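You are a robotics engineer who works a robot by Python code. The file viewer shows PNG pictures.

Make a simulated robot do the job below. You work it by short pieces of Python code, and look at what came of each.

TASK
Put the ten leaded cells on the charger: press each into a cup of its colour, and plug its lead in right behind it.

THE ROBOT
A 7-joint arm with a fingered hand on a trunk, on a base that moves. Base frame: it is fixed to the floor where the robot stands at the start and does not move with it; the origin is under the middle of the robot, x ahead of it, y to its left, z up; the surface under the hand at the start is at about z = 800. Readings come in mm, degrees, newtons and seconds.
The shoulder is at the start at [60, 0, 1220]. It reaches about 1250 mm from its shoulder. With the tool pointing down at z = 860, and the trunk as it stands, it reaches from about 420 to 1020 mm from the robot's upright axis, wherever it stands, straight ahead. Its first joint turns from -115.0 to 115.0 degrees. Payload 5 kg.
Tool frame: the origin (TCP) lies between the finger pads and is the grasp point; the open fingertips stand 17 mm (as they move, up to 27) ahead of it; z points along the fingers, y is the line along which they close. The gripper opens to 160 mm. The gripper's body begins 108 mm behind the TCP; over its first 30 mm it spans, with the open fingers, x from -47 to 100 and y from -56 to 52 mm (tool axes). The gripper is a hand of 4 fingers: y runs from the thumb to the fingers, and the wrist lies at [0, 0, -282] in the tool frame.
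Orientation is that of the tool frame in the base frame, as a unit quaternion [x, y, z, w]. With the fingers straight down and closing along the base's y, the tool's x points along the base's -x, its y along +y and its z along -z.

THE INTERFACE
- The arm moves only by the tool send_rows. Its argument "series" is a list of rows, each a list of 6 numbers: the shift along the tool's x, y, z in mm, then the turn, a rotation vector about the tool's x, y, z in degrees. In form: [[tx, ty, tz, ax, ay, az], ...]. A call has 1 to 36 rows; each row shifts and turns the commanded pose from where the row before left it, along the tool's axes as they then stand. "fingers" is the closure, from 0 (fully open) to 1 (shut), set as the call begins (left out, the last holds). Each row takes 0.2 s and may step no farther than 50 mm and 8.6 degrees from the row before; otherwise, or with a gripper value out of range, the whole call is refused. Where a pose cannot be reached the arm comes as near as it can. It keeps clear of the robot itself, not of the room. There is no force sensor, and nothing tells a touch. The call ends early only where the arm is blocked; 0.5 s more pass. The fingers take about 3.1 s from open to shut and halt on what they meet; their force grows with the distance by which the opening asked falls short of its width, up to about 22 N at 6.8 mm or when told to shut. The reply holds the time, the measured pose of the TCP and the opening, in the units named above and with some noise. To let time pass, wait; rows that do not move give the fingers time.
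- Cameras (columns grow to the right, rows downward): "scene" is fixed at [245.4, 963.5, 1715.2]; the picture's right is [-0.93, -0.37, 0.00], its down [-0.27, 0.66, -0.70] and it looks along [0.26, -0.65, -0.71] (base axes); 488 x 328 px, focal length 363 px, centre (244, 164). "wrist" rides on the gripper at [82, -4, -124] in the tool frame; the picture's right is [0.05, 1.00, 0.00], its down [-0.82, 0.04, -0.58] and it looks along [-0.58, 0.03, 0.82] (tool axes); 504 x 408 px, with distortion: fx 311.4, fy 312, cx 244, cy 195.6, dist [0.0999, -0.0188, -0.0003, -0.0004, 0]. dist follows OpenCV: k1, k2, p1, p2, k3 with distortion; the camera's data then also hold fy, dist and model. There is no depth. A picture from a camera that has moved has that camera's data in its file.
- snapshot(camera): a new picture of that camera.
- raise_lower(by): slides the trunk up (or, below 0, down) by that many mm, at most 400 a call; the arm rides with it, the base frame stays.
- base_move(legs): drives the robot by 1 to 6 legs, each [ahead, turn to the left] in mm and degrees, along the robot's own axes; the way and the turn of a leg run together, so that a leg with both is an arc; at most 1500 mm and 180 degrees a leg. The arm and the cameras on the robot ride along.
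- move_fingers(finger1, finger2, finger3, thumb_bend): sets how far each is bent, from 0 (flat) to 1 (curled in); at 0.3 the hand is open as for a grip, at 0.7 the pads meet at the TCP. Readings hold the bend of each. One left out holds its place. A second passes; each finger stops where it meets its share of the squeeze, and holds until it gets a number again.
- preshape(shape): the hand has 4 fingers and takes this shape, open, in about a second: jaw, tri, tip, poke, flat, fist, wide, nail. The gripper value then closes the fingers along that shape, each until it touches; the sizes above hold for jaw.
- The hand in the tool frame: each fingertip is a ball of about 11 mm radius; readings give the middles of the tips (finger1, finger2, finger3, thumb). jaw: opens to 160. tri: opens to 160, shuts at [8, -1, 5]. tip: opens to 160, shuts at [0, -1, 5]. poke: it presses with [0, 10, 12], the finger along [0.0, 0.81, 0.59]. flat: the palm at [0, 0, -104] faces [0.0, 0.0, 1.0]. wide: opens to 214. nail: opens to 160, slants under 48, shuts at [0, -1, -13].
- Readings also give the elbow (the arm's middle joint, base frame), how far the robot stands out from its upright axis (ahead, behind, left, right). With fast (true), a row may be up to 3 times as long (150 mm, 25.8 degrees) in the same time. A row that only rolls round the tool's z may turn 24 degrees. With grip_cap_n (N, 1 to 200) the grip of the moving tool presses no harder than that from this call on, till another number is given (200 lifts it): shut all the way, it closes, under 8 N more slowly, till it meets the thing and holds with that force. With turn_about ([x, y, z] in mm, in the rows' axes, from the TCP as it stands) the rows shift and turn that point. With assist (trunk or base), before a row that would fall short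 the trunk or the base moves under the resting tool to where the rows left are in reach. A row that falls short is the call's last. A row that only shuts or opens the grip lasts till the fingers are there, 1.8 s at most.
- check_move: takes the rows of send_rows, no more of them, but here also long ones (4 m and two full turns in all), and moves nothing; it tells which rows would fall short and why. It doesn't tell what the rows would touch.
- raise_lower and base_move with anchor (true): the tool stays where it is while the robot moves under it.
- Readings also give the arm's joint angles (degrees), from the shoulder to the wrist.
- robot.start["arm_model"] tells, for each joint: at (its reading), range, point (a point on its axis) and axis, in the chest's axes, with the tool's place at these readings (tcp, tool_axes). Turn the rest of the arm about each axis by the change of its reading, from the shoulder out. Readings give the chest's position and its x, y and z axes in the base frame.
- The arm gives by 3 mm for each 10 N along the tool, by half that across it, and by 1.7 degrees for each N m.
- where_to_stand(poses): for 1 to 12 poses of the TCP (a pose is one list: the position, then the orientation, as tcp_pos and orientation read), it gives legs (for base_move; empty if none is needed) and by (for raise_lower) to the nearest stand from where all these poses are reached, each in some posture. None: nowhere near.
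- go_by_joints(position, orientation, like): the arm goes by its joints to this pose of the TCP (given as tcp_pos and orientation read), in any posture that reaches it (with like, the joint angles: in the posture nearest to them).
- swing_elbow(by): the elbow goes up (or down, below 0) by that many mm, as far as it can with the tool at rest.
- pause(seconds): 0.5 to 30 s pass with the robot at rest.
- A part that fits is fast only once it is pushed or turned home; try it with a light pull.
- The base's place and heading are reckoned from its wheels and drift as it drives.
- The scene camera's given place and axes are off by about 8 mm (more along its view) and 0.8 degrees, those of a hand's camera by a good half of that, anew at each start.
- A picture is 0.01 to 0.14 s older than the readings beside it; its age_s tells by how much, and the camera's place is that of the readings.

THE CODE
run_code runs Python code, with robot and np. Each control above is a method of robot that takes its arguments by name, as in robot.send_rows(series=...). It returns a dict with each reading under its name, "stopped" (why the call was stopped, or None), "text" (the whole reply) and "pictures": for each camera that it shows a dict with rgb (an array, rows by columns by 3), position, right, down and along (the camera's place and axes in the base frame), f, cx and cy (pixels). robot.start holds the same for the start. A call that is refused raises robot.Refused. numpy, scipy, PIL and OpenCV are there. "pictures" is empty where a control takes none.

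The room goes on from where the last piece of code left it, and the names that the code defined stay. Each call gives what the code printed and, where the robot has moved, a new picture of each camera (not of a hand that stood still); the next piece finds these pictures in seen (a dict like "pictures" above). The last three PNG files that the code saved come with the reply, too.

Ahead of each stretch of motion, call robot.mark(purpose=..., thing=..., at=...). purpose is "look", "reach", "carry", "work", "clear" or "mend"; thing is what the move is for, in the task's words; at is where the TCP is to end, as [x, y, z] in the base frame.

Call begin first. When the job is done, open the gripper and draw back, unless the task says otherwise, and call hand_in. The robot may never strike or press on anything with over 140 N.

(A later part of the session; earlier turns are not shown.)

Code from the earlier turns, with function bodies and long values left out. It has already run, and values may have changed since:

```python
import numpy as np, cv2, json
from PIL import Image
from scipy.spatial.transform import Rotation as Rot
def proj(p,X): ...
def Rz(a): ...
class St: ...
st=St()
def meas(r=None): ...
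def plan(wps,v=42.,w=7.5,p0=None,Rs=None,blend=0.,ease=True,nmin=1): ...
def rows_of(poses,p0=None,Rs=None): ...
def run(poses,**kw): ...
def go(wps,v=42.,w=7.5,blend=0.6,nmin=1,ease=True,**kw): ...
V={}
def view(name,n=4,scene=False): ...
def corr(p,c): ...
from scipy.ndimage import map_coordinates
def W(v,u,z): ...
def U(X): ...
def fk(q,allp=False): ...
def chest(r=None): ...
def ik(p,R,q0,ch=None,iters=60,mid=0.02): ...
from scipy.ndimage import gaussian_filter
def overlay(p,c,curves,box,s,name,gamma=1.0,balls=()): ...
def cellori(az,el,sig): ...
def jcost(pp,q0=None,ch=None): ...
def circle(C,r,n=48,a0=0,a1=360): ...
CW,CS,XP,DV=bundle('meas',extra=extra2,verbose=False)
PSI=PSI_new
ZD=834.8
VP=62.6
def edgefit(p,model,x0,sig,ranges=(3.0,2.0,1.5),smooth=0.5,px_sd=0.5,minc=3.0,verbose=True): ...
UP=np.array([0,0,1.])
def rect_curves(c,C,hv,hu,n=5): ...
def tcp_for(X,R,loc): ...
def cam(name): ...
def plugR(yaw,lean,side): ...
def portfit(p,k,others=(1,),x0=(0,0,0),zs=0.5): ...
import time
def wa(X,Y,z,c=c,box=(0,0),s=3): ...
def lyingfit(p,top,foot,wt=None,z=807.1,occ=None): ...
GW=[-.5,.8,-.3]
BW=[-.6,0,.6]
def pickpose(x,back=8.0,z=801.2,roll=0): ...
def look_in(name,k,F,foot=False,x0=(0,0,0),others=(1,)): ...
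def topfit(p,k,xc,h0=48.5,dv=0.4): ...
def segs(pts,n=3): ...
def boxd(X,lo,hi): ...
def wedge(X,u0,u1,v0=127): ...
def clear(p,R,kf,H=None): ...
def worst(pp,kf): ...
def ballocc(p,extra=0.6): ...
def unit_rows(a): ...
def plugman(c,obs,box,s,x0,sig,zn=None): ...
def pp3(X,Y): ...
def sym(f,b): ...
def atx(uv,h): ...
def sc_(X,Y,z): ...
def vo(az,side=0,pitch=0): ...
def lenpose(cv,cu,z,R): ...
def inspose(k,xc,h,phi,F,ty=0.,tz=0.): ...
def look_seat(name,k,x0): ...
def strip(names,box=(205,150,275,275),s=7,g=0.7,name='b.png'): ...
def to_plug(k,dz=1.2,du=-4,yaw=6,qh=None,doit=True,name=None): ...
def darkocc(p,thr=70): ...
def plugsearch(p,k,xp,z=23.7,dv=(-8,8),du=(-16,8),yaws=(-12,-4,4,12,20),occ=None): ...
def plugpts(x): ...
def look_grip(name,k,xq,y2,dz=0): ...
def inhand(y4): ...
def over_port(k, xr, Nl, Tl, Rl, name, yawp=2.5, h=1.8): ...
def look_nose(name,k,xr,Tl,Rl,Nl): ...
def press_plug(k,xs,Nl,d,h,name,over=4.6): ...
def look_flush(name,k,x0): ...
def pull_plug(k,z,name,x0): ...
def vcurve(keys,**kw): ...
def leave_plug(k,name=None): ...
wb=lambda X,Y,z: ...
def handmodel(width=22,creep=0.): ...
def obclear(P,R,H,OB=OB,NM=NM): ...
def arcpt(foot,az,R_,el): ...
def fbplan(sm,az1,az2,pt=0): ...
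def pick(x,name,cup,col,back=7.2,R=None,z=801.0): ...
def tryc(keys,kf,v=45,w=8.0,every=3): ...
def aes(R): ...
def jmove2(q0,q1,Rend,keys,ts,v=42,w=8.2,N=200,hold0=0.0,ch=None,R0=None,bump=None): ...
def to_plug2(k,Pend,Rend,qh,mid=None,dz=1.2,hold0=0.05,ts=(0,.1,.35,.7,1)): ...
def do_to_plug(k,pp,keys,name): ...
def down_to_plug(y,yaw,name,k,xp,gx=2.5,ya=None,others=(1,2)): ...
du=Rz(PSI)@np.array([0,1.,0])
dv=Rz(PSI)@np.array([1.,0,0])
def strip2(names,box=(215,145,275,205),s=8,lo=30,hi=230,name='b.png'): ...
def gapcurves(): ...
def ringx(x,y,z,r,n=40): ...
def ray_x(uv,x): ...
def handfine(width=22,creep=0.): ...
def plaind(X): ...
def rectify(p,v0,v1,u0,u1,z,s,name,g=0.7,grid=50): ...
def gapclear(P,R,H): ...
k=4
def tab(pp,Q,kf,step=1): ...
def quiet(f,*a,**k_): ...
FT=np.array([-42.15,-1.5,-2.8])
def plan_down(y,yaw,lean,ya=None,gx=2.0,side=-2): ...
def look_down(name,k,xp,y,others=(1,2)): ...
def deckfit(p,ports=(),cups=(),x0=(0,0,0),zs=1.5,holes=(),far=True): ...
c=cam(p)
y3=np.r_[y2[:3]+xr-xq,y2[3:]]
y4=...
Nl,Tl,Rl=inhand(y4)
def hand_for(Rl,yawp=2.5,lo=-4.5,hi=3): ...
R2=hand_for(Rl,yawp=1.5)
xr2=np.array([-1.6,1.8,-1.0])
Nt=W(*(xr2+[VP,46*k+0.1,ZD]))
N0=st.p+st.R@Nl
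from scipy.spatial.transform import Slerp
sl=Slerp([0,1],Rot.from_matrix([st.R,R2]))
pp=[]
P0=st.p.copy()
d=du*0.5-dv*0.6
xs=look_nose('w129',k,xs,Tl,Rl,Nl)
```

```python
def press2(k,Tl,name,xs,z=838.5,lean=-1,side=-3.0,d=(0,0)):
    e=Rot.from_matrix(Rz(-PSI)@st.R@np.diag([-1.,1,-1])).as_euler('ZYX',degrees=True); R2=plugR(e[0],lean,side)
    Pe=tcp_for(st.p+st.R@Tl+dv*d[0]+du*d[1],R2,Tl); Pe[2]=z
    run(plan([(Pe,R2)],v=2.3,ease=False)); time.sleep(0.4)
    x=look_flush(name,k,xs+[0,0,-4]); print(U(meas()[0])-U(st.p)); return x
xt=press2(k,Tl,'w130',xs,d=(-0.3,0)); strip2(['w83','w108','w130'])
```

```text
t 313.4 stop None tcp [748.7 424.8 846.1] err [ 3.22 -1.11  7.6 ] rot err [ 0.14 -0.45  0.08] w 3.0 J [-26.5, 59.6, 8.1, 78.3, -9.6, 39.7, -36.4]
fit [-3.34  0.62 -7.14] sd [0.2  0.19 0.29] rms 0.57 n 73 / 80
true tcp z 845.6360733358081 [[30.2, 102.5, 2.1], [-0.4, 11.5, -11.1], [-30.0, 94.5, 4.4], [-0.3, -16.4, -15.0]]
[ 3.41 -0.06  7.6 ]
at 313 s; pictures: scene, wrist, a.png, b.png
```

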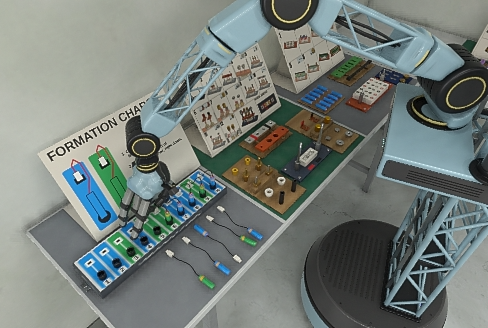

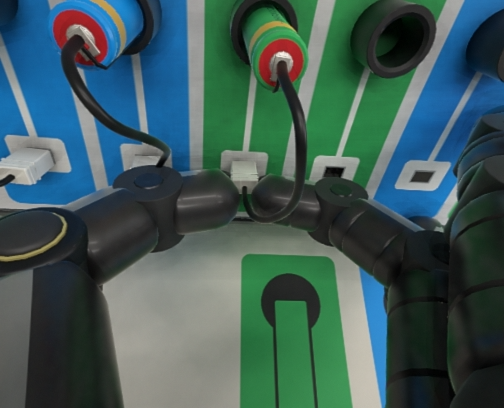

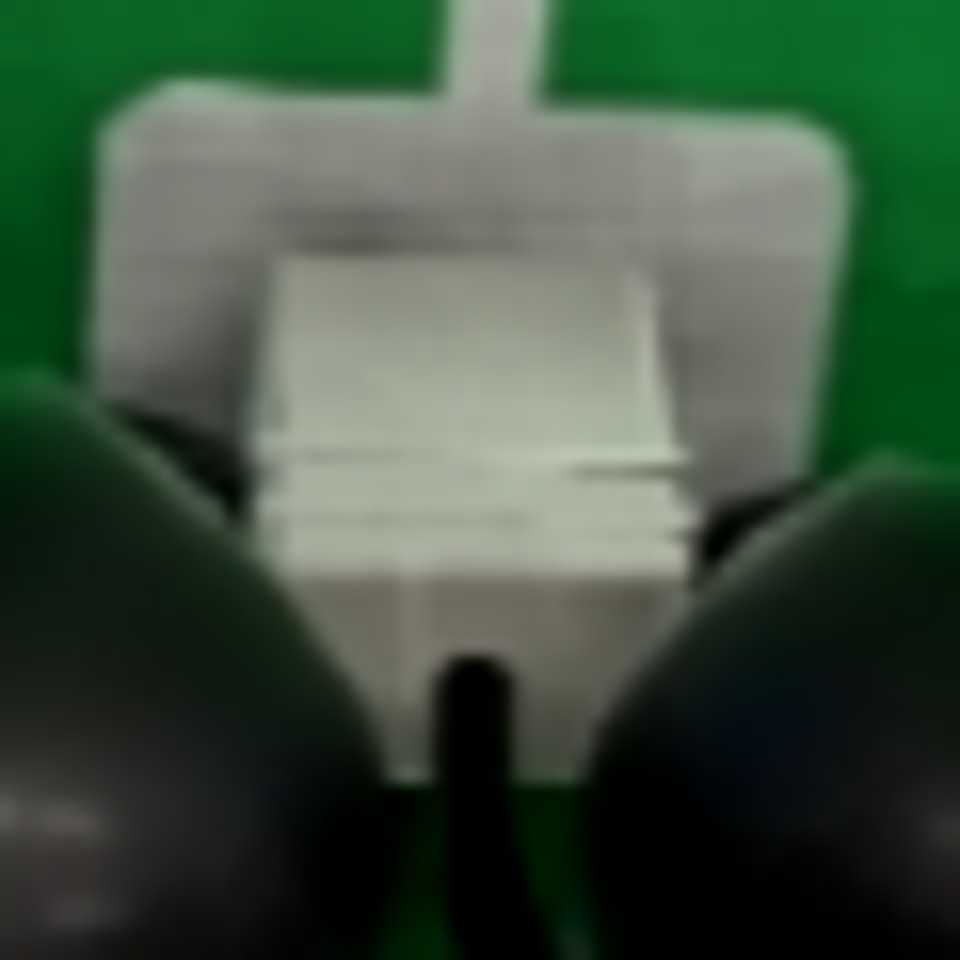

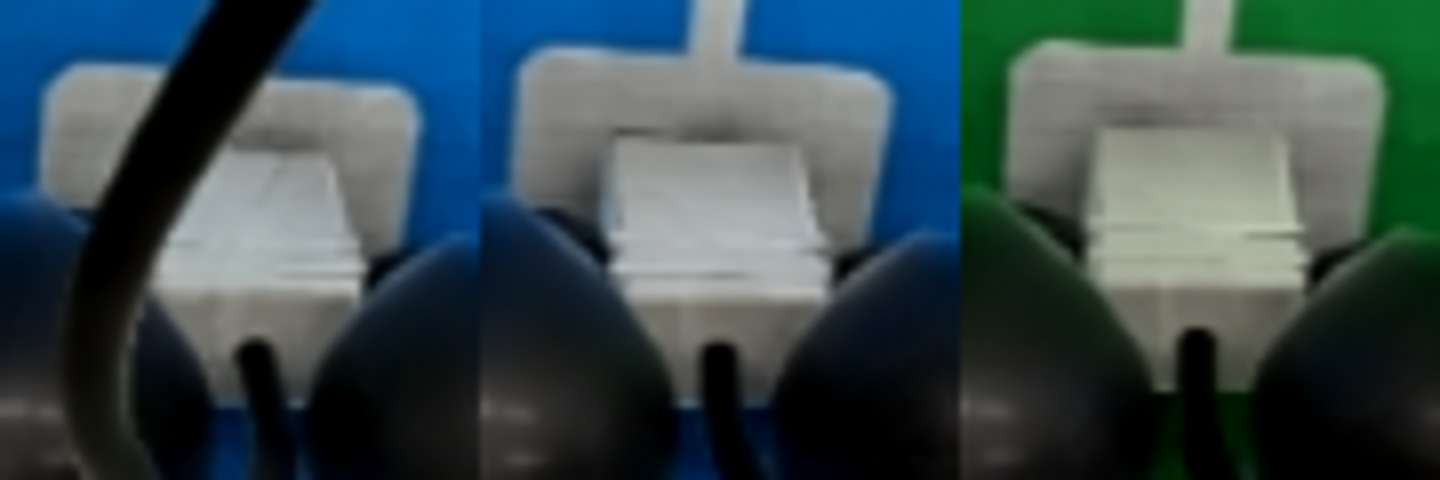

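```python
xt=pull_plug(k,848.3,'w131',xs+[0,0,3]); print(U(meas()[0])-U(st.p)); strip2(['w130','w131'])
```

```text
t 314.9 stop None tcp [747.9 424.6 849.2] err [ 2.42 -1.31  0.9 ] rot err [ 0.18 -0.11  0.08] w 1.5 J [-26.1, 59.3, 8.4, 78.6, -9.4, 39.9, -36.8]
fit [-2.7   1.49  0.57] sd [0.19 0.18 0.28] rms 0.56 n 74 / 80
true tcp z 847.7254943412321 [[30.2, 102.5, 2.1], [-0.4, 11.5, -11.1], [-30.0, 94.5, 4.4], [-0.3, -16.4, -15.0]]
[ 2.71 -0.5   0.9 ]
at 315 s; pictures: scene, wrist, a.png, b.png
```

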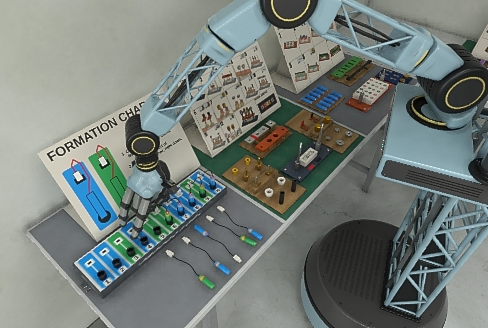

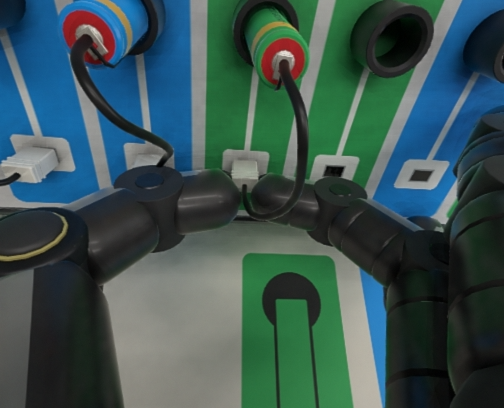

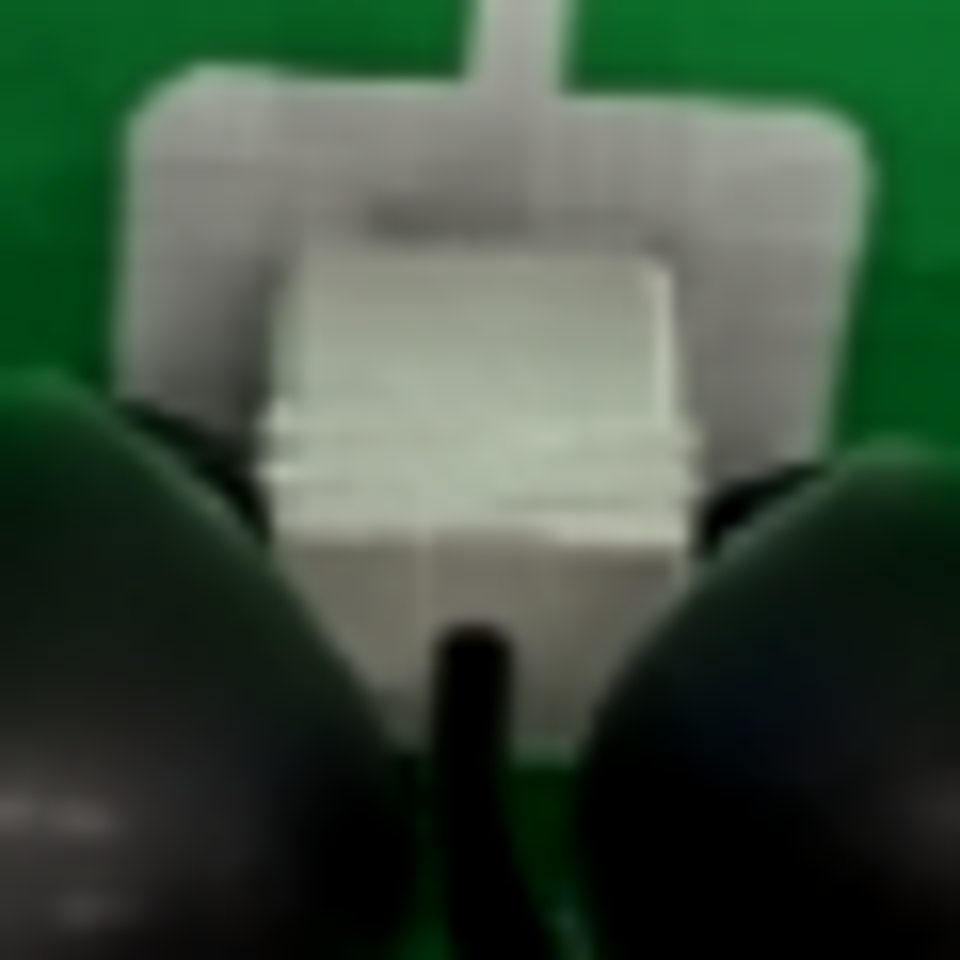

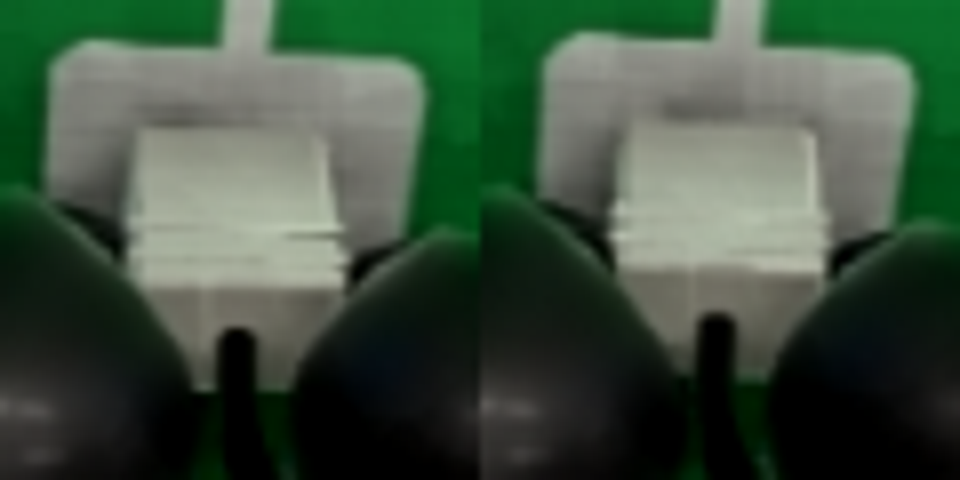

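```python
print(U(np.array([1.8,0.3,0])))
def stand(turn,ahead):
    Rb=Rz(0.1+turn); return (np.array([-0.3,0.2,1219.3])+Rb[:,0]*ahead,Rb)
T={'F':(W(-185,240,803),vo(3,10)),'E':(W(-187,181,803),vo(0,10)),'C':(W(-185,69,803),vo(9,12)),'B':(W(-188,33,803),vo(0,8)),'D':(W(-92,131,801),vo(180,0))}
for kk in (5,7,9): T['ins%d'%(10-kk)]=inspose(kk,np.zeros(3),0,18,FT); T['plug%d'%(10-kk)]=(W(62,46*kk,846),plugR(2,0,-2.6)); T['plugL%d'%(10-kk)]=(W(52,46*kk,852),plugR(0,24,-2.6))
for turn,ah in ((72,200),(60,200),(72,240)):
    ch=stand(turn,ah); print('stand',turn,ah,np.round(U(ch[0])))
    for n,(P_,R_) in T.items():
        j1=turn-25
        qh={'ins':[j1-30,70,0,90,90,-90,65],'plu':[j1,55,5,85,-8,40,-35],'D':[j1,45,0,120,0,20,-40]}.get(n[:3],[j1,45,0,120,0,20,140])
        q,e,er,el=ik(P_,R_,qh,ch=ch,iters=80); print('  ',n,np.round(q),round(e+er,1))
```

```text
[-512.76 -449.08    0.  ]
stand 72 200 [-515. -250. 1219.]
   F [ 21.  51. -16. 114.  17.  25. 129.] 0.0
   E [ 25.  49. -16. 121.  17.  20. 127.] 0.0
   C [ 32.  47. -15. 132.   8.  10. 121.] 0.0
   B [ 42.  45. -10. 136.  11.   4. 119.] 0.0
   D [ 54.  47.   1. 121.  -4.  12. -49.] 0.0
   ins5 [ 16.  73. -12. 104.  89. -79.  87.] 0.0
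   plug5 [ 61.  52.   8.  95.  -8.  32. -51.] 0.0
   plugL5 [ 68.  62.  14.  78.   2.  61. -60.] 0.0
   ins3 [ 15.  75. -10.  92.  93. -81.  76.] 0.0
   plug3 [ 55.  57.   8.  85.  -8.  38. -46.] 0.0
   plugL3 [ 62.  67.  16.  66.   2.  66. -54.] 0.0
   ins1 [ 15.  79.  -8.  76.  95. -84.  65.] 0.0
   plug1 [ 49.  63.   8.  71.  -7.  45. -42.] 0.0
   plugL1 [ 56.  74.  17.  49.   2.  74. -49.] 0.0
stand 60 200 [-474. -254. 1219.]
   F [  3.  50. -17. 117.  20.  24. 131.] 0.0
   E [  7.  48. -16. 124.  21.  18. 129.] 0.0
   C [ 15.  46. -14. 136.  12.   7. 122.] 0.0
   B [ 26.  45.  -8. 141.  15.   1. 121.] 0.0
   D [ 37.  46.   1. 126.  -4.   8. -45.] 0.0
   ins5 [  0.  72. -10. 106.  93. -81.  88.] 0.0
   plug5 [ 46.  50.   8. 102.  -9.  27. -47.] 0.0
   plugL5 [ 56.  59.  17.  86.   1.  55. -57.] 0.0
   ins3 [ -1.  74.  -9.  94.  96. -83.  77.] 0.0
   plug3 [ 40.  54.   8.  91.  -8.  33. -42.] 0.0
   plugL3 [ 50.  63.  18.  75.   1.  60. -51.] 0.0
   ins1 [ -1.  78.  -8.  78.  98. -86.  66.] 0.0
   plug1 [ 34.  59.   8.  78.  -8.  41. -38.] 0.0
   plugL1 [ 43.  70.  18.  60.   2.  67. -47.] 0.0
stand 72 240 [-516. -210. 1219.]
   F [ 24.  50. -16. 119.  16.  22. 127.] 0.0
   E [ 28.  48. -15. 125.  16.  17. 125.] 0.0
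   C [ 36.  47. -14. 135.   6.   6. 119.] 0.0
   B [ 47.  45.  -9. 139.   8.   1. 118.] 0.0
   D [ 58.  47.   1. 124.  -5.   9. -51.] 0.0
   ins5 [ 17.  73. -12. 109.  87. -78.  92.] 0.0
   plug5 [ 64.  51.   8.  99.  -8.  29. -54.] 0.0
   plugL5 [ 70.  60.  13.  82.   2.  59. -62.] 0.0
   ins3 [ 16.  74. -11.  97.  91. -80.  81.] 0.0
   plug3 [ 57.  55.   8.  89.  -8.  35. -48.] 0.0
   plugL3 [ 65.  64.  15.  72.   2.  63. -56.] 0.0
   ins1 [ 15.  77.  -9.  83.  94. -82.  70.] 0.0
   plug1 [ 51.  60.   8.  77.  -8.  42. -44.] 0.0
   plugL1 [ 59.  71.  16.  57.   2.  70. -51.] 0.0
at 315 s; pictures: none, as the robot has not moved
```

```python
print(robot.start['stands out'])
print([(n,np.round(U(q['cmd'][0])).tolist()) for n,q in V.items() if 'cmd' in q and U(q['cmd'][0])[2]>900 and abs(U(q['cmd'][0])[0]-30)<60 and U(q['cmd'][0])[1]>-30])
def ringuv(p,j,x,h=49.6):
    """image fit of the red ring of cell j: returns the ray's offset in the plane of the top"""
    c=cam(p); red=gaussian_filter(p['rgb']@np.array([.6,-.3,-.3]),0.6)
    def sc(a,b):
        C=W(*(x+[a,46*j+b,ZD+h])); return np.mean(map_coordinates(red,proj(c,circle(C,4.3,24))[:,::-1].T,order=1))
    _,a,b=max((sc(a,b),a,b) for a in np.arange(-6,6.1,.5) for b in np.arange(-4,4.1,.5))
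    m=lambda t: [(c,circle(W(*(x+[t[0],46*j+t[1],ZD+h])),5.55,36),None,[.6,-.3,-.3])]
    t=edgefit(p,m,[a,b],[3,3],ranges=(2,1.5,1.2),verbose=False); return W(*(x+[t[0],46*j+t[1],ZD+h])),m(t)[0][1]
def crop_cells(n,js,x,name,s=6):
    p=V[n]; c=cam(p); ims=[]
    for j in js:
        C=W(*(x+[0,46*j,ZD+30])); uv=proj(c,C).round().astype(int); b=(max(0,uv[0]-40),max(0,uv[1]-50),min(504,uv[0]+40),max(0,uv[1]-50)+100)
        cv_=[circle(W(*(x+[0,46*j,ZD+17.8])),10.77,32),circle(W(*(x+[0,46*j,ZD+49.6])),5.55,32)]
        overlay(p,c,cv_,b,s,'tmp.png',0.6); ims.append(np.array(Image.open('tmp.png')))
    Image.fromarray(np.hstack(ims)).save(name)
crop_cells('w97',(2,1,0),np.array([0.2,1.9,-0.1]),'a.png')
crop_cells('w98',(1,2,3),np.array([-1.31,2.35,0.23]),'b.png')
```

```text
[661.0, 310.0, 350.0, 350.0]
[('w16', [2.0, -5.0, 925.0]), ('w48', [0.0, 44.0, 935.0]), ('w55', [58.0, 48.0, 935.0]), ('w74', [0.0, 90.0, 935.0]), ('w78', [60.0, 88.0, 932.0]), ('w94', [-0.0, 136.0, 935.0]), ('w98', [55.0, 146.0, 932.0]), ('w117', [-0.0, 182.0, 935.0]), ('w124', [53.0, 181.0, 932.0])]
at 315 s; pictures: a.png, tmp.png, b.png
```

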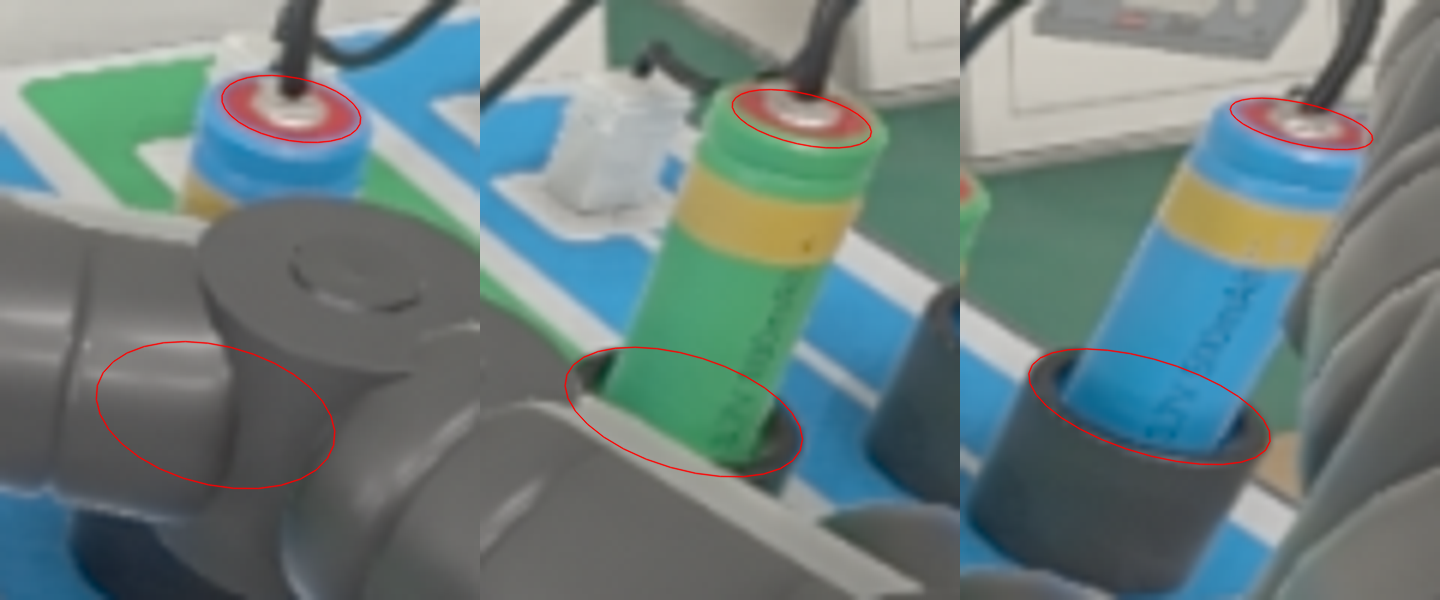

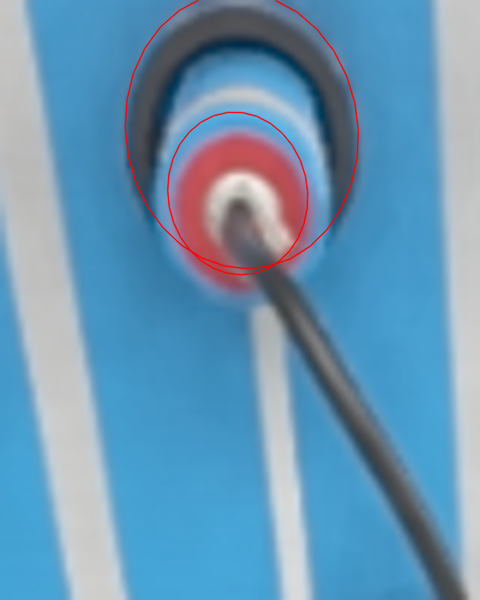

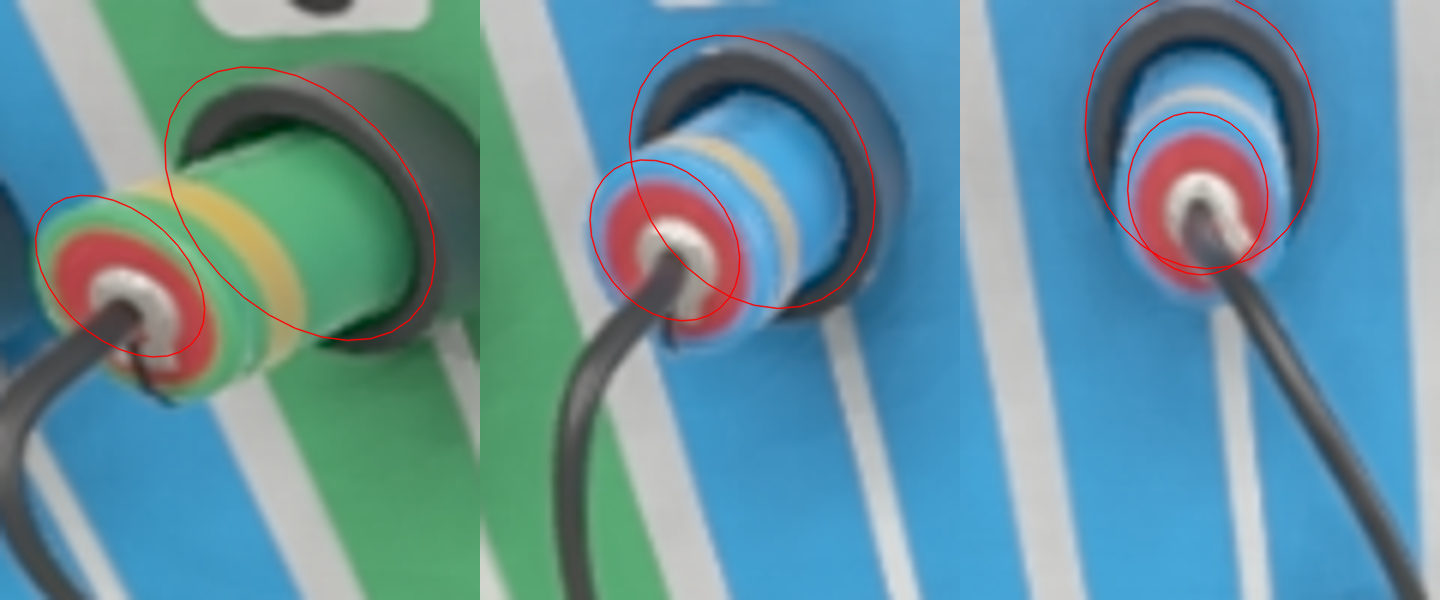

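```python
for n in ('w17','w18','w21','w22','w23','w49','w50','w51','w52','w53','w54','w75','w76','w77','w95','w96','w97','w118','w119','w120','w121','w122','w123'):
    q=V[n]; print(n,np.round(U(q['cmd'][0]),1),'err',np.round(U(q['meas'][0])-U(q['cmd'][0]),1),'meas',np.round(U(q['meas'][0]),1),'rot',np.round(np.degrees(Rot.from_matrix(q['cmd'][1].T@q['meas'][1]).as_rotvec()),2))
```

```text
w17 [  1.9  -4.4 898. ] err [-0.3 -0.6  1.2] meas [  1.6  -5.  899.2] rot [0.07 0.21 0.12]
w18 [  3.1  -3.3 883. ] err [-0.1 -0.1  0.6] meas [  3.   -3.4 883.6] rot [-0.04  0.1   0.15]
w21 [  3.1  -3.3 869.6] err [-0.2  0.2  3.5] meas [  2.9  -3.1 873.1] rot [-0.04  0.24  0.23]
w22 [  3.1  -3.3 874.4] err [-0.5  0.2 -1. ] meas [  2.6  -3.1 873.4] rot [0.14 0.17 0.19]
w23 [  3.1  -3.3 873.4] err [ 0.2 -0.6  0.5] meas [  3.2  -3.9 873.9] rot [0.14 0.25 0.05]
w49 [  4.6  45.2 897.8] err [ 0.7 -1.3  0.8] meas [  5.3  43.8 898.6] rot [ 0.    0.1  -0.06]
w50 [  4.2  45.1 872.4] err [-0.8 -1.   2.5] meas [  3.4  44.1 874.9] rot [-0.06  0.    0.  ]
w51 [  4.2  45.1 869.9] err [ 0.6 -1.1  3.7] meas [  4.8  44.  873.6] rot [-0.08  0.08  0.02]
w52 [  4.2  45.1 867.9] err [ 0.7 -1.   5.5] meas [  4.9  44.1 873.4] rot [-0.14  0.18 -0.04]
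w53 [  4.2  45.1 874.4] err [ 0.6 -1.  -0.7] meas [  4.8  44.1 873.7] rot [ 0.02 -0.14 -0.12]
w54 [  4.2  45.1 873.2] err [ 0.1 -1.9  0.3] meas [  4.4  43.2 873.5] rot [ 0.02  0.02 -0.08]
w75 [  3.6  91.3 897.2] err [ 2.  -1.6 -0.8] meas [  5.6  89.7 896.4] rot [-0.04  0.    0.28]
w76 [  2.4  91.  871.9] err [ 1.9 -1.3  3.9] meas [  4.3  89.7 875.8] rot [-0.32  0.11  0.13]
w77 [  2.4  91.  877.6] err [ 1.6 -1.5 -1.6] meas [  4.1  89.5 876. ] rot [-0.29 -0.11  0.05]
w95 [  4.1 137.2 897.9] err [ 2.  -1.1  1.5] meas [  6.1 136.1 899.4] rot [-0.24  0.26 -0.  ]
w96 [  2.3 136.6 871.9] err [ 1.4 -1.1  4.1] meas [  3.8 135.5 876. ] rot [0.37 0.33 0.03]
w97 [  2.3 136.6 877.6] err [ 1.4 -0.9 -1.4] meas [  3.7 135.7 876.2] rot [-0.32  0.   -0.26]
w118 [  2.4 182.9 896.4] err [ 3.3 -1.   0.9] meas [  5.7 181.9 897.3] rot [-0.09  0.03 -0.32]
w119 [  1.4 183.8 871.8] err [ 3.2 -1.   4.9] meas [  4.5 182.8 876.7] rot [0.09 0.31 0.02]
w120 [  1.4 183.8 878.2] err [ 2.6 -0.4  0.3] meas [  3.9 183.4 878.5] rot [-0.01  0.25 -0.09]
w121 [  1.4 183.8 895.5] err [ 0.5 -1.7  0.7] meas [  1.8 182.1 896.2] rot [ 0.06  0.23 -0.01]
w122 [  2.2 185.1 870.3] err [ 1.7 -1.3  5.9] meas [  3.9 183.8 876.2] rot [0.01 0.48 0.14]
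w123 [  2.2 185.1 877.7] err [ 1.8 -1.3 -1.2] meas [  4.  183.8 876.5] rot [ 0.24  0.21 -0.04]
at 315 s; pictures: none, as the robot has not moved
```

```python
leave_plug(k,'w132')
a=U(st.p)
go([(W(a[0]+3,a[1]+1,905),st.R),(W(a[0]-2,a[1]+22,950),plugR(0,0,-2))],v=36,blend=0.7); time.sleep(0.4)
p=view('w133',n=6,scene=True); c=cam(p)
x0_,cu=portfit(p,k,(1,2,3),x0=(-2,1.2,-1),zs=1.5); strip2(['w110','w132'])
```

```text
t 316.8 stop None tcp [747.6 423.7 850.7] err [ 2.12 -2.21  2.4 ] rot err [ 0.18 -0.11  0.08] w 23.0 J [-26.1, 59.2, 8.4, 78.5, -9.4, 40.0, -36.8]
t 318.9 stop None tcp [751.1 446.2 951.2] err [ 0.69 -1.25  1.2 ] rot err [-0.2   0.01 -0.26] w 22.7 J [-26.9, 53.6, 9.4, 75.1, -8.0, 50.3, -34.8]
fit [-0.    0.67 -1.46] sd [0.14 0.13 0.35] rms 0.38 n 118 / 120
at 319 s; pictures: scene, wrist, b.png
```

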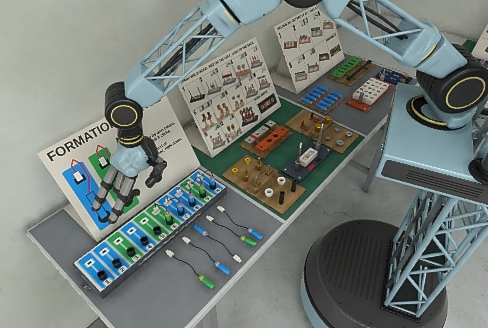

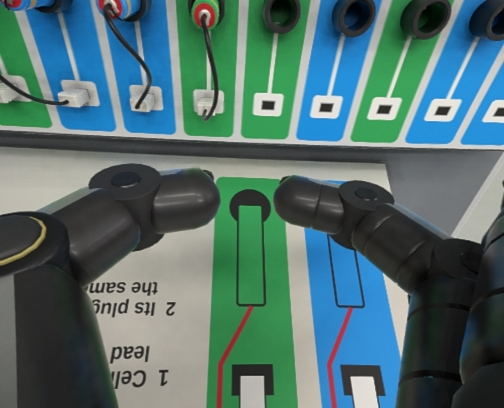

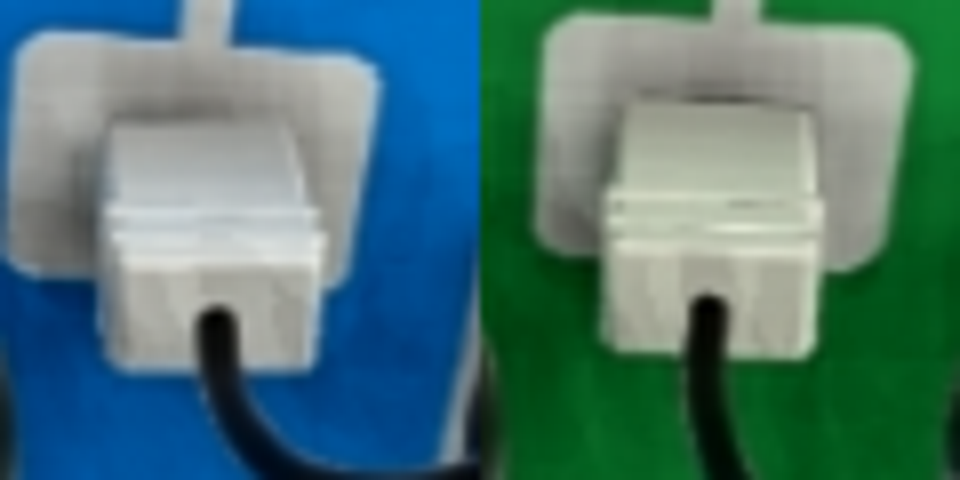

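```python
robot.mark(purpose='reach',thing='green cell for cup 5 (base comes nearer)',at=[float(v) for v in W(-185,240,803)])
r=robot.base_move(legs=[[0,67],[190,0]],anchor=True); print(r['text']); st.last=r
pm,Rm=meas(r); print('moved',pm-st.p,np.degrees(Rot.from_matrix(st.R.T@Rm).as_rotvec()))
```

```text
clock: 332.4
tcp_pos: [752.2, 449.4, 952.2]
orientation: [0.156, 0.988, 0.018, 0.002]
width: 22.7
shape: nail
bend: [0.05, 0.7, 0.01, 0.55]
fingertips: [[30.1, 118.5, -9.7], [0.3, 21.5, -12.3], [-29.2, 125.1, -14.0], [-0.3, -24.5, -13.8]]
joint angles: [44.1, 40.6, -3.7, 101.4, 6.9, 37.0, -59.4]
elbow: [440.3, 351.4, 1570.3]
trunk travel left (down, up): [-574.0, 416.0]
robot x, y, heading: [78.2, 176.9, 64.8]
stands out: [675.0, 310.0, 350.0, 563.0]
chest position: [82.0, 174.2, 1219.3]
chest axes: [[0.4226, 0.9063, 0.0], [-0.9063, 0.4226, 0.0002], [0.0001, -0.0001, 1.0]]
moved [1.79 1.95 2.2 ] [-0.07  0.1  -0.14]
at 332 s; pictures: scene, wrist
```

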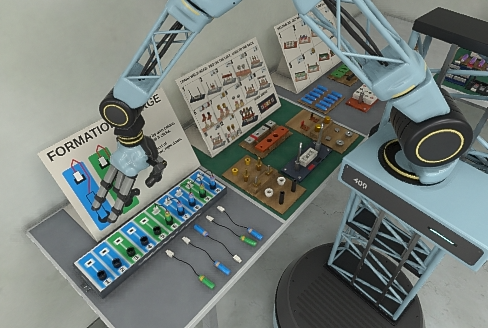

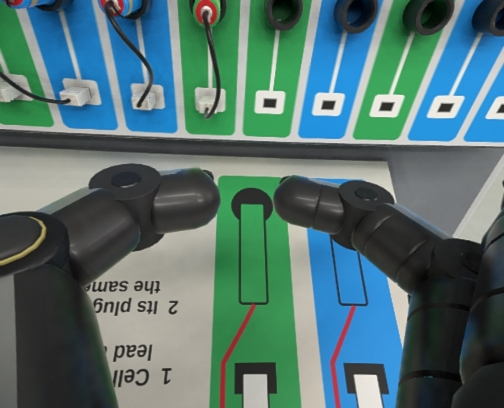

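```python
p=view('w134',n=6,scene=True); c=cam(p)
def portfit4(p,js,x0):
    c=cam(p); C0=np.array([VP,46*np.mean(js),ZD])
    def m(x):
        out=[]
        for j in js:
            C=W(*(x[:3]+C0+Rz(x[3])@(np.array([VP,46*j,ZD])-C0)+[0,0,np.radians(x[4])*(46*j-C0[1])]))
            out+=rect_curves(c,C,3.3,4.85)+rect_curves(c,C,8.6,11.3)
        return out
    return edgefit(p,m,x0,[3,3,2,1,1],ranges=(3,2,1.5))
portfit4(V['w133'],(5,6,7,8),[0,.7,-1.4,0,0]); portfit4(p,(5,6,7,8),[-1,1.7,-1.4,0,0])
cp,cR=chest(); f_=fk(np.array(st.last['joint angles'])); print(cp+cR@f_[0],meas()[0],np.round(U(cp)))
sc=corr(p['scene'],CS); rectify(sc,-280,0,-100,300,807,3,'a.png',0.9)
```

```text
fit [-0.04  0.52 -1.05 -0.41 -0.5 ] sd [0.19 0.18 0.5  0.11 0.27] rms 0.34 n 157 / 160
fit [-2.2   1.75 -1.24 -0.15 -0.53] sd [0.18 0.18 0.5  0.11 0.27] rms 0.35 n 157 / 160
[752.42 448.84 952.79] [752.2 449.4 952.2] [-491. -259. 1219.]
at 332 s; pictures: a.png
```

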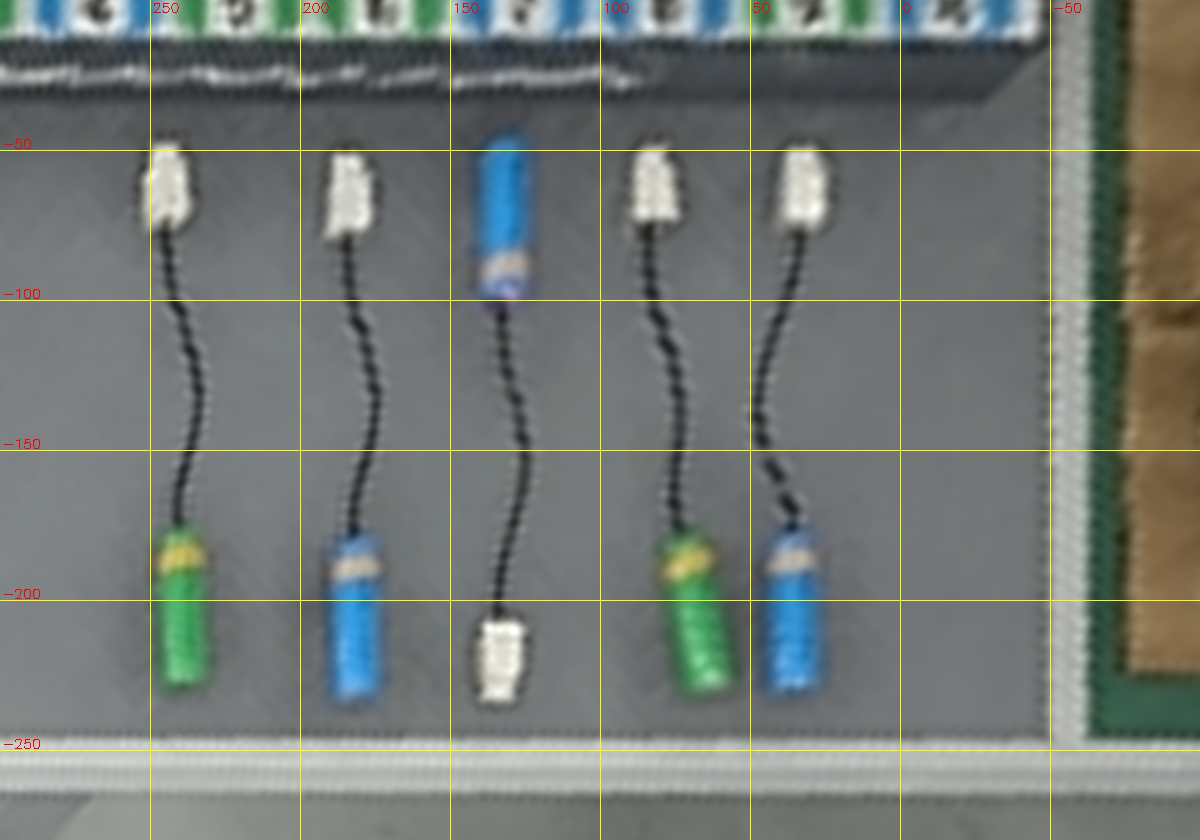

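```python
CELLS={'F':((-178,240),(-228,237.5)),'E':((-180,182),(-231,181)),'D':((-99,132),(-48,130.5)),'C':((-179,71),(-228,63)),'B':((-180,36),(-230,35))}
def celld(X,top,foot):
    A=np.array([*top,807.1]); B=np.array([*foot,807.1]); L=np.linalg.norm(B-A); ax=(B-A)/L; t=(X-A)@ax; rad=np.linalg.norm(X-A-np.outer(t,ax),axis=1)-7.1; al=np.maximum(-t,t-L)
    return np.where((rad>0)&(al>0),np.hypot(rad,al),np.maximum(rad,al))
def nearclear(P,R,H,skip):
    X=U(P+H[:,:3]@R.T); r=H[:,3]; far=np.abs(H[:,1])>36
    d={n:(celld(X,*CELLS[n])-r).min() for n in CELLS if n not in skip}
    d['table']=((X[:,2]-800-r)[far&(H[:,1]<80)]).min(); d['spare']=((X[:,2]-800-r)[H[:,1]>=80]).min()
    d['post']=(boxd(X,[-198,-120,800],[-184,-105,850])-r).min(); d['ring']=(boxd(X,[-150,-140,800],[-120,-104,825])-r).min(); d['board']=(boxd(X,[-225,-220,700],[0,-77,807])-r).min(); d['deck']=(boxd(X,[-31,-32,700],[96,446,835])-r).min()
    return {n:round(float(v),1) for n,v in d.items()}
def pickpose2(x,side,back=7.3,zl=None):
    R=vo(x[2],side,0); zl=-6.1+0.08*side if zl is None else zl
    return tcp_for(W(x[0],x[1],807.1)-Rz(PSI+x[2])[:,0]*back,R,np.array([0,-2.3,zl])),R
def xof(n): t,f=np.array(CELLS[n],float); return np.array([*t,np.degrees(np.arctan2(t[1]-f[1],t[0]-f[0]))])
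for n,skip,sd in (('F','F',7),('E','FE',10),('C','FEC',12),('B','FECDB',7)):
    Pg,Rg=pickpose2(xof(n),sd); print(n,nearclear(Pg,Rg,handfine(18,0),skip),nearclear(Pg,Rg,handfine(6,.45),skip))
k=5; Pg,Rg=pickpose2(xof('F'),7); g=U(Pg); a=U(st.p); azF=xof('F')[2]
keys=[[*a,180,2,0],[-50,225,945,95,5,0],[-160,237,885,azF+14,7,0],[g[0],g[1],g[2]+27,azF,7,0]]
pp=vcurve(keys,v=45,w=8.3); cst,E,Q=jcost(pp); print(len(pp),cst,E,np.round(Q[::4]).astype(int).tolist(),np.round(Q[-1]),worst(pp,4))
print(robot.check_move(series=rows_of(pp))['text'])
```

```text
F {'E': 5.1, 'D': 43.3, 'C': 34.8, 'B': 64.0, 'table': 4.7, 'spare': 19.9, 'post': 208.2, 'ring': 210.0, 'board': 181.5, 'deck': 99.4} {'E': 7.8, 'D': 40.2, 'C': 42.7, 'B': 73.5, 'table': 5.4, 'spare': 10.3, 'post': 220.2, 'ring': 221.9, 'board': 192.4, 'deck': 99.4}
E {'D': 69.4, 'C': 13.1, 'B': 20.2, 'table': 2.6, 'spare': 26.6, 'post': 153.3, 'ring': 153.2, 'board': 127.8, 'deck': 99.2} {'D': 61.9, 'C': 2.7, 'B': 22.0, 'table': 3.6, 'spare': 16.4, 'post': 164.7, 'ring': 164.1, 'board': 137.3, 'deck': 99.2}
C {'D': 81.8, 'B': -1.4, 'table': 1.3, 'spare': 31.0, 'post': 38.9, 'ring': 50.0, 'board': 30.3, 'deck': 96.1} {'D': 81.8, 'B': 0.3, 'table': 2.4, 'spare': 20.4, 'post': 49.8, 'ring': 58.8, 'board': 29.9, 'deck': 96.8}
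B {'table': 4.7, 'spare': 19.9, 'post': 12.2, 'ring': 6.9, 'board': 12.9, 'deck': 100.1} {'table': 5.4, 'spare': 10.3, 'post': 21.7, 'ring': 17.6, 'board': 3.3, 'deck': 100.1}
23 1539.172968484215 7.950530207865731e-05 [[44, 41, -4, 101, 7, 37, -59], [36, 39, -11, 107, 15, 33, -36], [25, 38, -20, 112, 23, 30, -7], [11, 39, -31, 116, 31, 29, 23], [-1, 43, -40, 117, 39, 33, 53], [-9, 50, -45, 118, 49, 37, 82]] [-10.  56. -43. 118.  59.  37.  96.] {'sign': (85, 4), 'b2': (295, 0), 'b3': (799, 0), 'leads': (20, 17), 'cups': (79, 18), 'deck': (88, 19), 'table': (29, 22), 'posts': (360, 20)}
every row is in reach
fingertips at the last pose, as now bent (base frame): [[525.0, 431.0, 855.0], [521.0, 532.0, 845.0], [466.0, 442.0, 861.0], [533.0, 577.0, 842.0]]
at 332 s; pictures: scene, wrist
```

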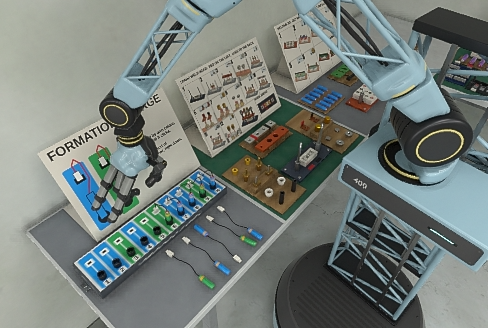

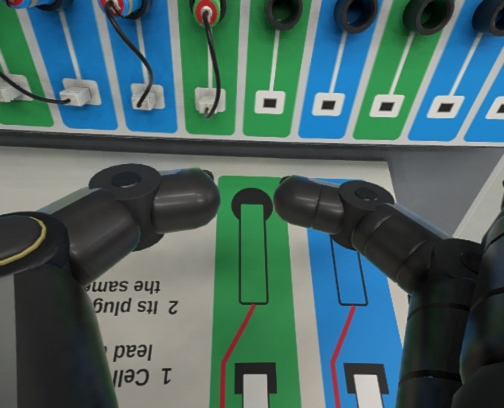

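```python
def carry_plan(k,P1,R1,q1,mids,ts,bump,q2h=None,verbose=True):
    Rend=cellori(10,90,-27); Pend=W(0,46*k-2,935)
    q2=ik(Pend,Rend,[10,70,-10,95,92,-82,80] if q2h is None else q2h,iters=60)[0]
    pp=jmove2(q1,q2,Rend,[P1]+[W(*m) for m in mids]+[Pend],ts,R0=R1,v=40,w=8,bump=bump,N=100)
    cst,E,Q=jcost(pp,q0=q1); G=np.array([b_.T@-UP for _,b_ in pp]); el=np.degrees(np.arcsin(-G[:,0])); sg=np.degrees(np.arctan2(G[:,1],G[:,2])); i=np.argmin(np.abs(el-76))
    if verbose: print(bump,len(pp),round(cst),round(E,1),'J4',Q[:,3].max().round(),'step',np.abs(np.diff(Q,axis=0)).max().round(),'end',np.round(Q[-1]),'sig',sg[:-2].min().round(),sg[:-2].max().round(),'at76',sg[i].round())
    return pp,Q
qh=Q[-1]; q1=ik(Pg+UP*24,Rg,qh,iters=5)[0]
midsF=[(-160,238,890),(-115,236,955),(-45,232,968)]
for b5 in (-10,0,10):
    for b6 in (-10,0,10):
        for b7 in (0,):
            carry_plan(k,Pg+UP*24,Rg,q1,midsF,[0,.2,.48,.8,1],[0,0,0,0,b5,b6,b7])
```

```text
[0, 0, 0, 0, -10, -10, 0] 14 1960 0.1 J4 135.0 step 15.0 end [ -9.  71. -28. 110. 101. -64.  84.] sig -23.0 1.0 at76 -17.0
[0, 0, 0, 0, -10, 0, 0] 14 2141 0.1 J4 134.0 step 16.0 end [ -7.  70. -26. 110. 100. -66.  84.] sig -10.0 6.0 at76 -5.0
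[0, 0, 0, 0, -10, 10, 0] 14 2391 4.8 J4 133.0 step 18.0 end [ -7.  70. -26. 110. 100. -66.  84.] sig -5.0 9.0 at76 1.0
[0, 0, 0, 0, 0, -10, 0] 14 1709 0.5 J4 134.0 step 15.0 end [-12.  73. -32. 110. 104. -60.  83.] sig -5.0 6.0 at76 -2.0
[0, 0, 0, 0, 0, 0, 0] 14 1768 0.1 J4 133.0 step 16.0 end [-12.  73. -32. 110. 104. -60.  83.] sig -5.0 11.0 at76 6.0
[0, 0, 0, 0, 0, 10, 0] 15 2457 0.3 J4 132.0 step 17.0 end [-29.  88. -52. 110. 128. -39.  70.] sig -5.0 14.0 at76 9.0
[0, 0, 0, 0, 10, -10, 0] 14 1595 0.2 J4 132.0 step 16.0 end [-14.  74. -34. 110. 105. -58.  83.] sig -5.0 13.0 at76 13.0
[0, 0, 0, 0, 10, 0, 0] 15 1729 3.3 J4 132.0 step 13.0 end [-24.  82. -46. 110. 118. -46.  76.] sig -5.0 16.0 at76 16.0
[0, 0, 0, 0, 10, 10, 0] 16 1233 0.0 J4 132.0 step 8.0 end [-22.  80. -43. 110. 115. -48.  78.] sig -5.0 18.0 at76 15.0
at 332 s; pictures: none, as the robot has not moved
```

```python
def carry_plan(k,P1,R1,q1,mids,ts,bump,q2h=None,verbose=True,w=6.5):
    Rend=cellori(10,90,-27); Pend=W(0,46*k-2,935)
    q2=ik(Pend,Rend,[10,70,-10,95,92,-82,80] if q2h is None else q2h,iters=25,mid=0.0)[0]
    pp=jmove2(q1,q2,Rend,[P1]+[W(*m) for m in mids]+[Pend],ts,R0=R1,v=34,w=w,bump=bump,N=100)
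    cst,E,Q=jcost(pp,q0=q1); G=np.array([b_.T@-UP for _,b_ in pp]); el=np.degrees(np.arcsin(-G[:,0])); sg=np.degrees(np.arctan2(G[:,1],G[:,2])); i=np.argmin(np.abs(el-76))
    if verbose: print(bump,len(pp),round(cst),round(E,1),'J4',Q[:,3].max().round(),'step',np.abs(np.diff(Q,axis=0)).max().round(),'end',np.round(Q[-1]),'sig',sg[:-2].min().round(),sg[:-2].max().round(),'at76',sg[i].round())
    return pp,Q
for b3 in (0,10):
  for b5 in (-20,-10):
    for b6 in (-25,-12):
        for b7 in (-8,0):
            carry_plan(k,Pg+UP*24,Rg,q1,midsF,[0,.2,.48,.8,1],[0,0,b3,0,b5,b6,b7],q2h=[-7,70,-26,110,100,-66,84])
```

```text
[0, 0, 0, 0, -20, -25, -8] 21 1210 0.0 J4 137.0 step 9.0 end [-14.  74. -34. 110. 105. -58.  82.] sig -87.0 -6.0 at76 -78.0
[0, 0, 0, 0, -20, -25, 0] 20 1319 0.0 J4 137.0 step 10.0 end [-12.  73. -32. 110. 104. -60.  83.] sig -85.0 -6.0 at76 -72.0
[0, 0, 0, 0, -20, -12, -8] 19 1274 0.0 J4 136.0 step 10.0 end [-13.  73. -33. 110. 104. -60.  83.] sig -58.0 -5.0 at76 -48.0
[0, 0, 0, 0, -20, -12, 0] 18 1419 0.0 J4 136.0 step 12.0 end [-11.  72. -31. 110. 103. -62.  83.] sig -47.0 -4.0 at76 -34.0
[0, 0, 0, 0, -10, -25, -8] 20 1111 0.0 J4 135.0 step 9.0 end [-17.  76. -37. 110. 108. -55.  81.] sig -83.0 -5.0 at76 -74.0
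[0, 0, 0, 0, -10, -25, 0] 19 1216 0.0 J4 135.0 step 10.0 end [-15.  74. -35. 110. 106. -57.  82.] sig -78.0 -4.0 at76 -63.0
[0, 0, 0, 0, -10, -12, -8] 18 1174 0.0 J4 134.0 step 10.0 end [-15.  75. -36. 110. 107. -56.  82.] sig -45.0 -3.0 at76 -36.0
[0, 0, 0, 0, -10, -12, 0] 17 1322 0.0 J4 134.0 step 11.0 end [-14.  74. -34. 110. 105. -59.  83.] sig -28.0 0.0 at76 -19.0
[0, 0, 10, 0, -20, -25, -8] 19 1632 0.0 J4 137.0 step 12.0 end [ -7.  70. -25. 110.  99. -67.  85.] sig -60.0 -4.0 at76 -51.0
[0, 0, 10, 0, -20, -25, 0] 18 1848 0.0 J4 137.0 step 14.0 end [ -5.  69. -24. 110.  98. -68.  85.] sig -48.0 -2.0 at76 -36.0
[0, 0, 10, 0, -20, -12, -8] 18 1891 0.0 J4 136.0 step 13.0 end [ -4.  69. -22. 110.  97. -70.  85.] sig -33.0 -1.0 at76 -29.0
[0, 0, 10, 0, -20, -12, 0] 17 2242 0.1 J4 136.0 step 17.0 end [ -3.  68. -21. 110.  96. -71.  85.] sig -20.0 2.0 at76 -15.0
[0, 0, 10, 0, -10, -25, -8] 18 1525 0.0 J4 135.0 step 12.0 end [ -9.  71. -29. 110. 101. -64.  84.] sig -47.0 -2.0 at76 -39.0
[0, 0, 10, 0, -10, -25, 0] 17 1751 0.0 J4 135.0 step 15.0 end [ -8.  70. -27. 110. 100. -65.  84.] sig -27.0 1.0 at76 -20.0
[0, 0, 10, 0, -10, -12, -8] 17 1853 0.0 J4 134.0 step 15.0 end [ -6.  70. -25. 110.  99. -67.  85.] sig -20.0 2.0 at76 -16.0
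[0, 0, 10, 0, -10, -12, 0] 17 2072 0.3 J4 134.0 step 17.0 end [ -6.  69. -24. 110.  98. -68.  85.] sig -5.0 7.0 at76 -2.0
at 332 s; pictures: none, as the robot has not moved
```

```python
pp=vcurve(keys,v=45,w=8.3)
robot.mark(purpose='reach',thing='green cell for cup 5',at=[float(v) for v in Pg])
run(pp); time.sleep(0.5)
p=view('w135',n=6); c=cam(p)
x,cu=lyingfit(p,*CELLS['F'],GW); xe,ce=lyingfit(p,*CELLS['E'],BW)
overlay(p,c,cu+ce,(130,40,430,300),4,'a.png',0.7)
```

```text
t 337.5 stop None tcp [525.6 552.2 831.6] err [-0.54  1.75  2.72] rot err [-0.18 -0.09  0.09] w 22.7 J [-9.3, 55.9, -42.5, 118.1, 57.6, 36.9, 97.0]
fit [-177.69  238.32   -2.24] sd [0.16 0.67 0.97] rms 0.62 n 22 / 52
fit [-178.2   182.62   -1.31] sd [0.27 0.56 1.34] rms 0.24 n 8 / 52
at 337 s; pictures: scene, wrist, a.png
```

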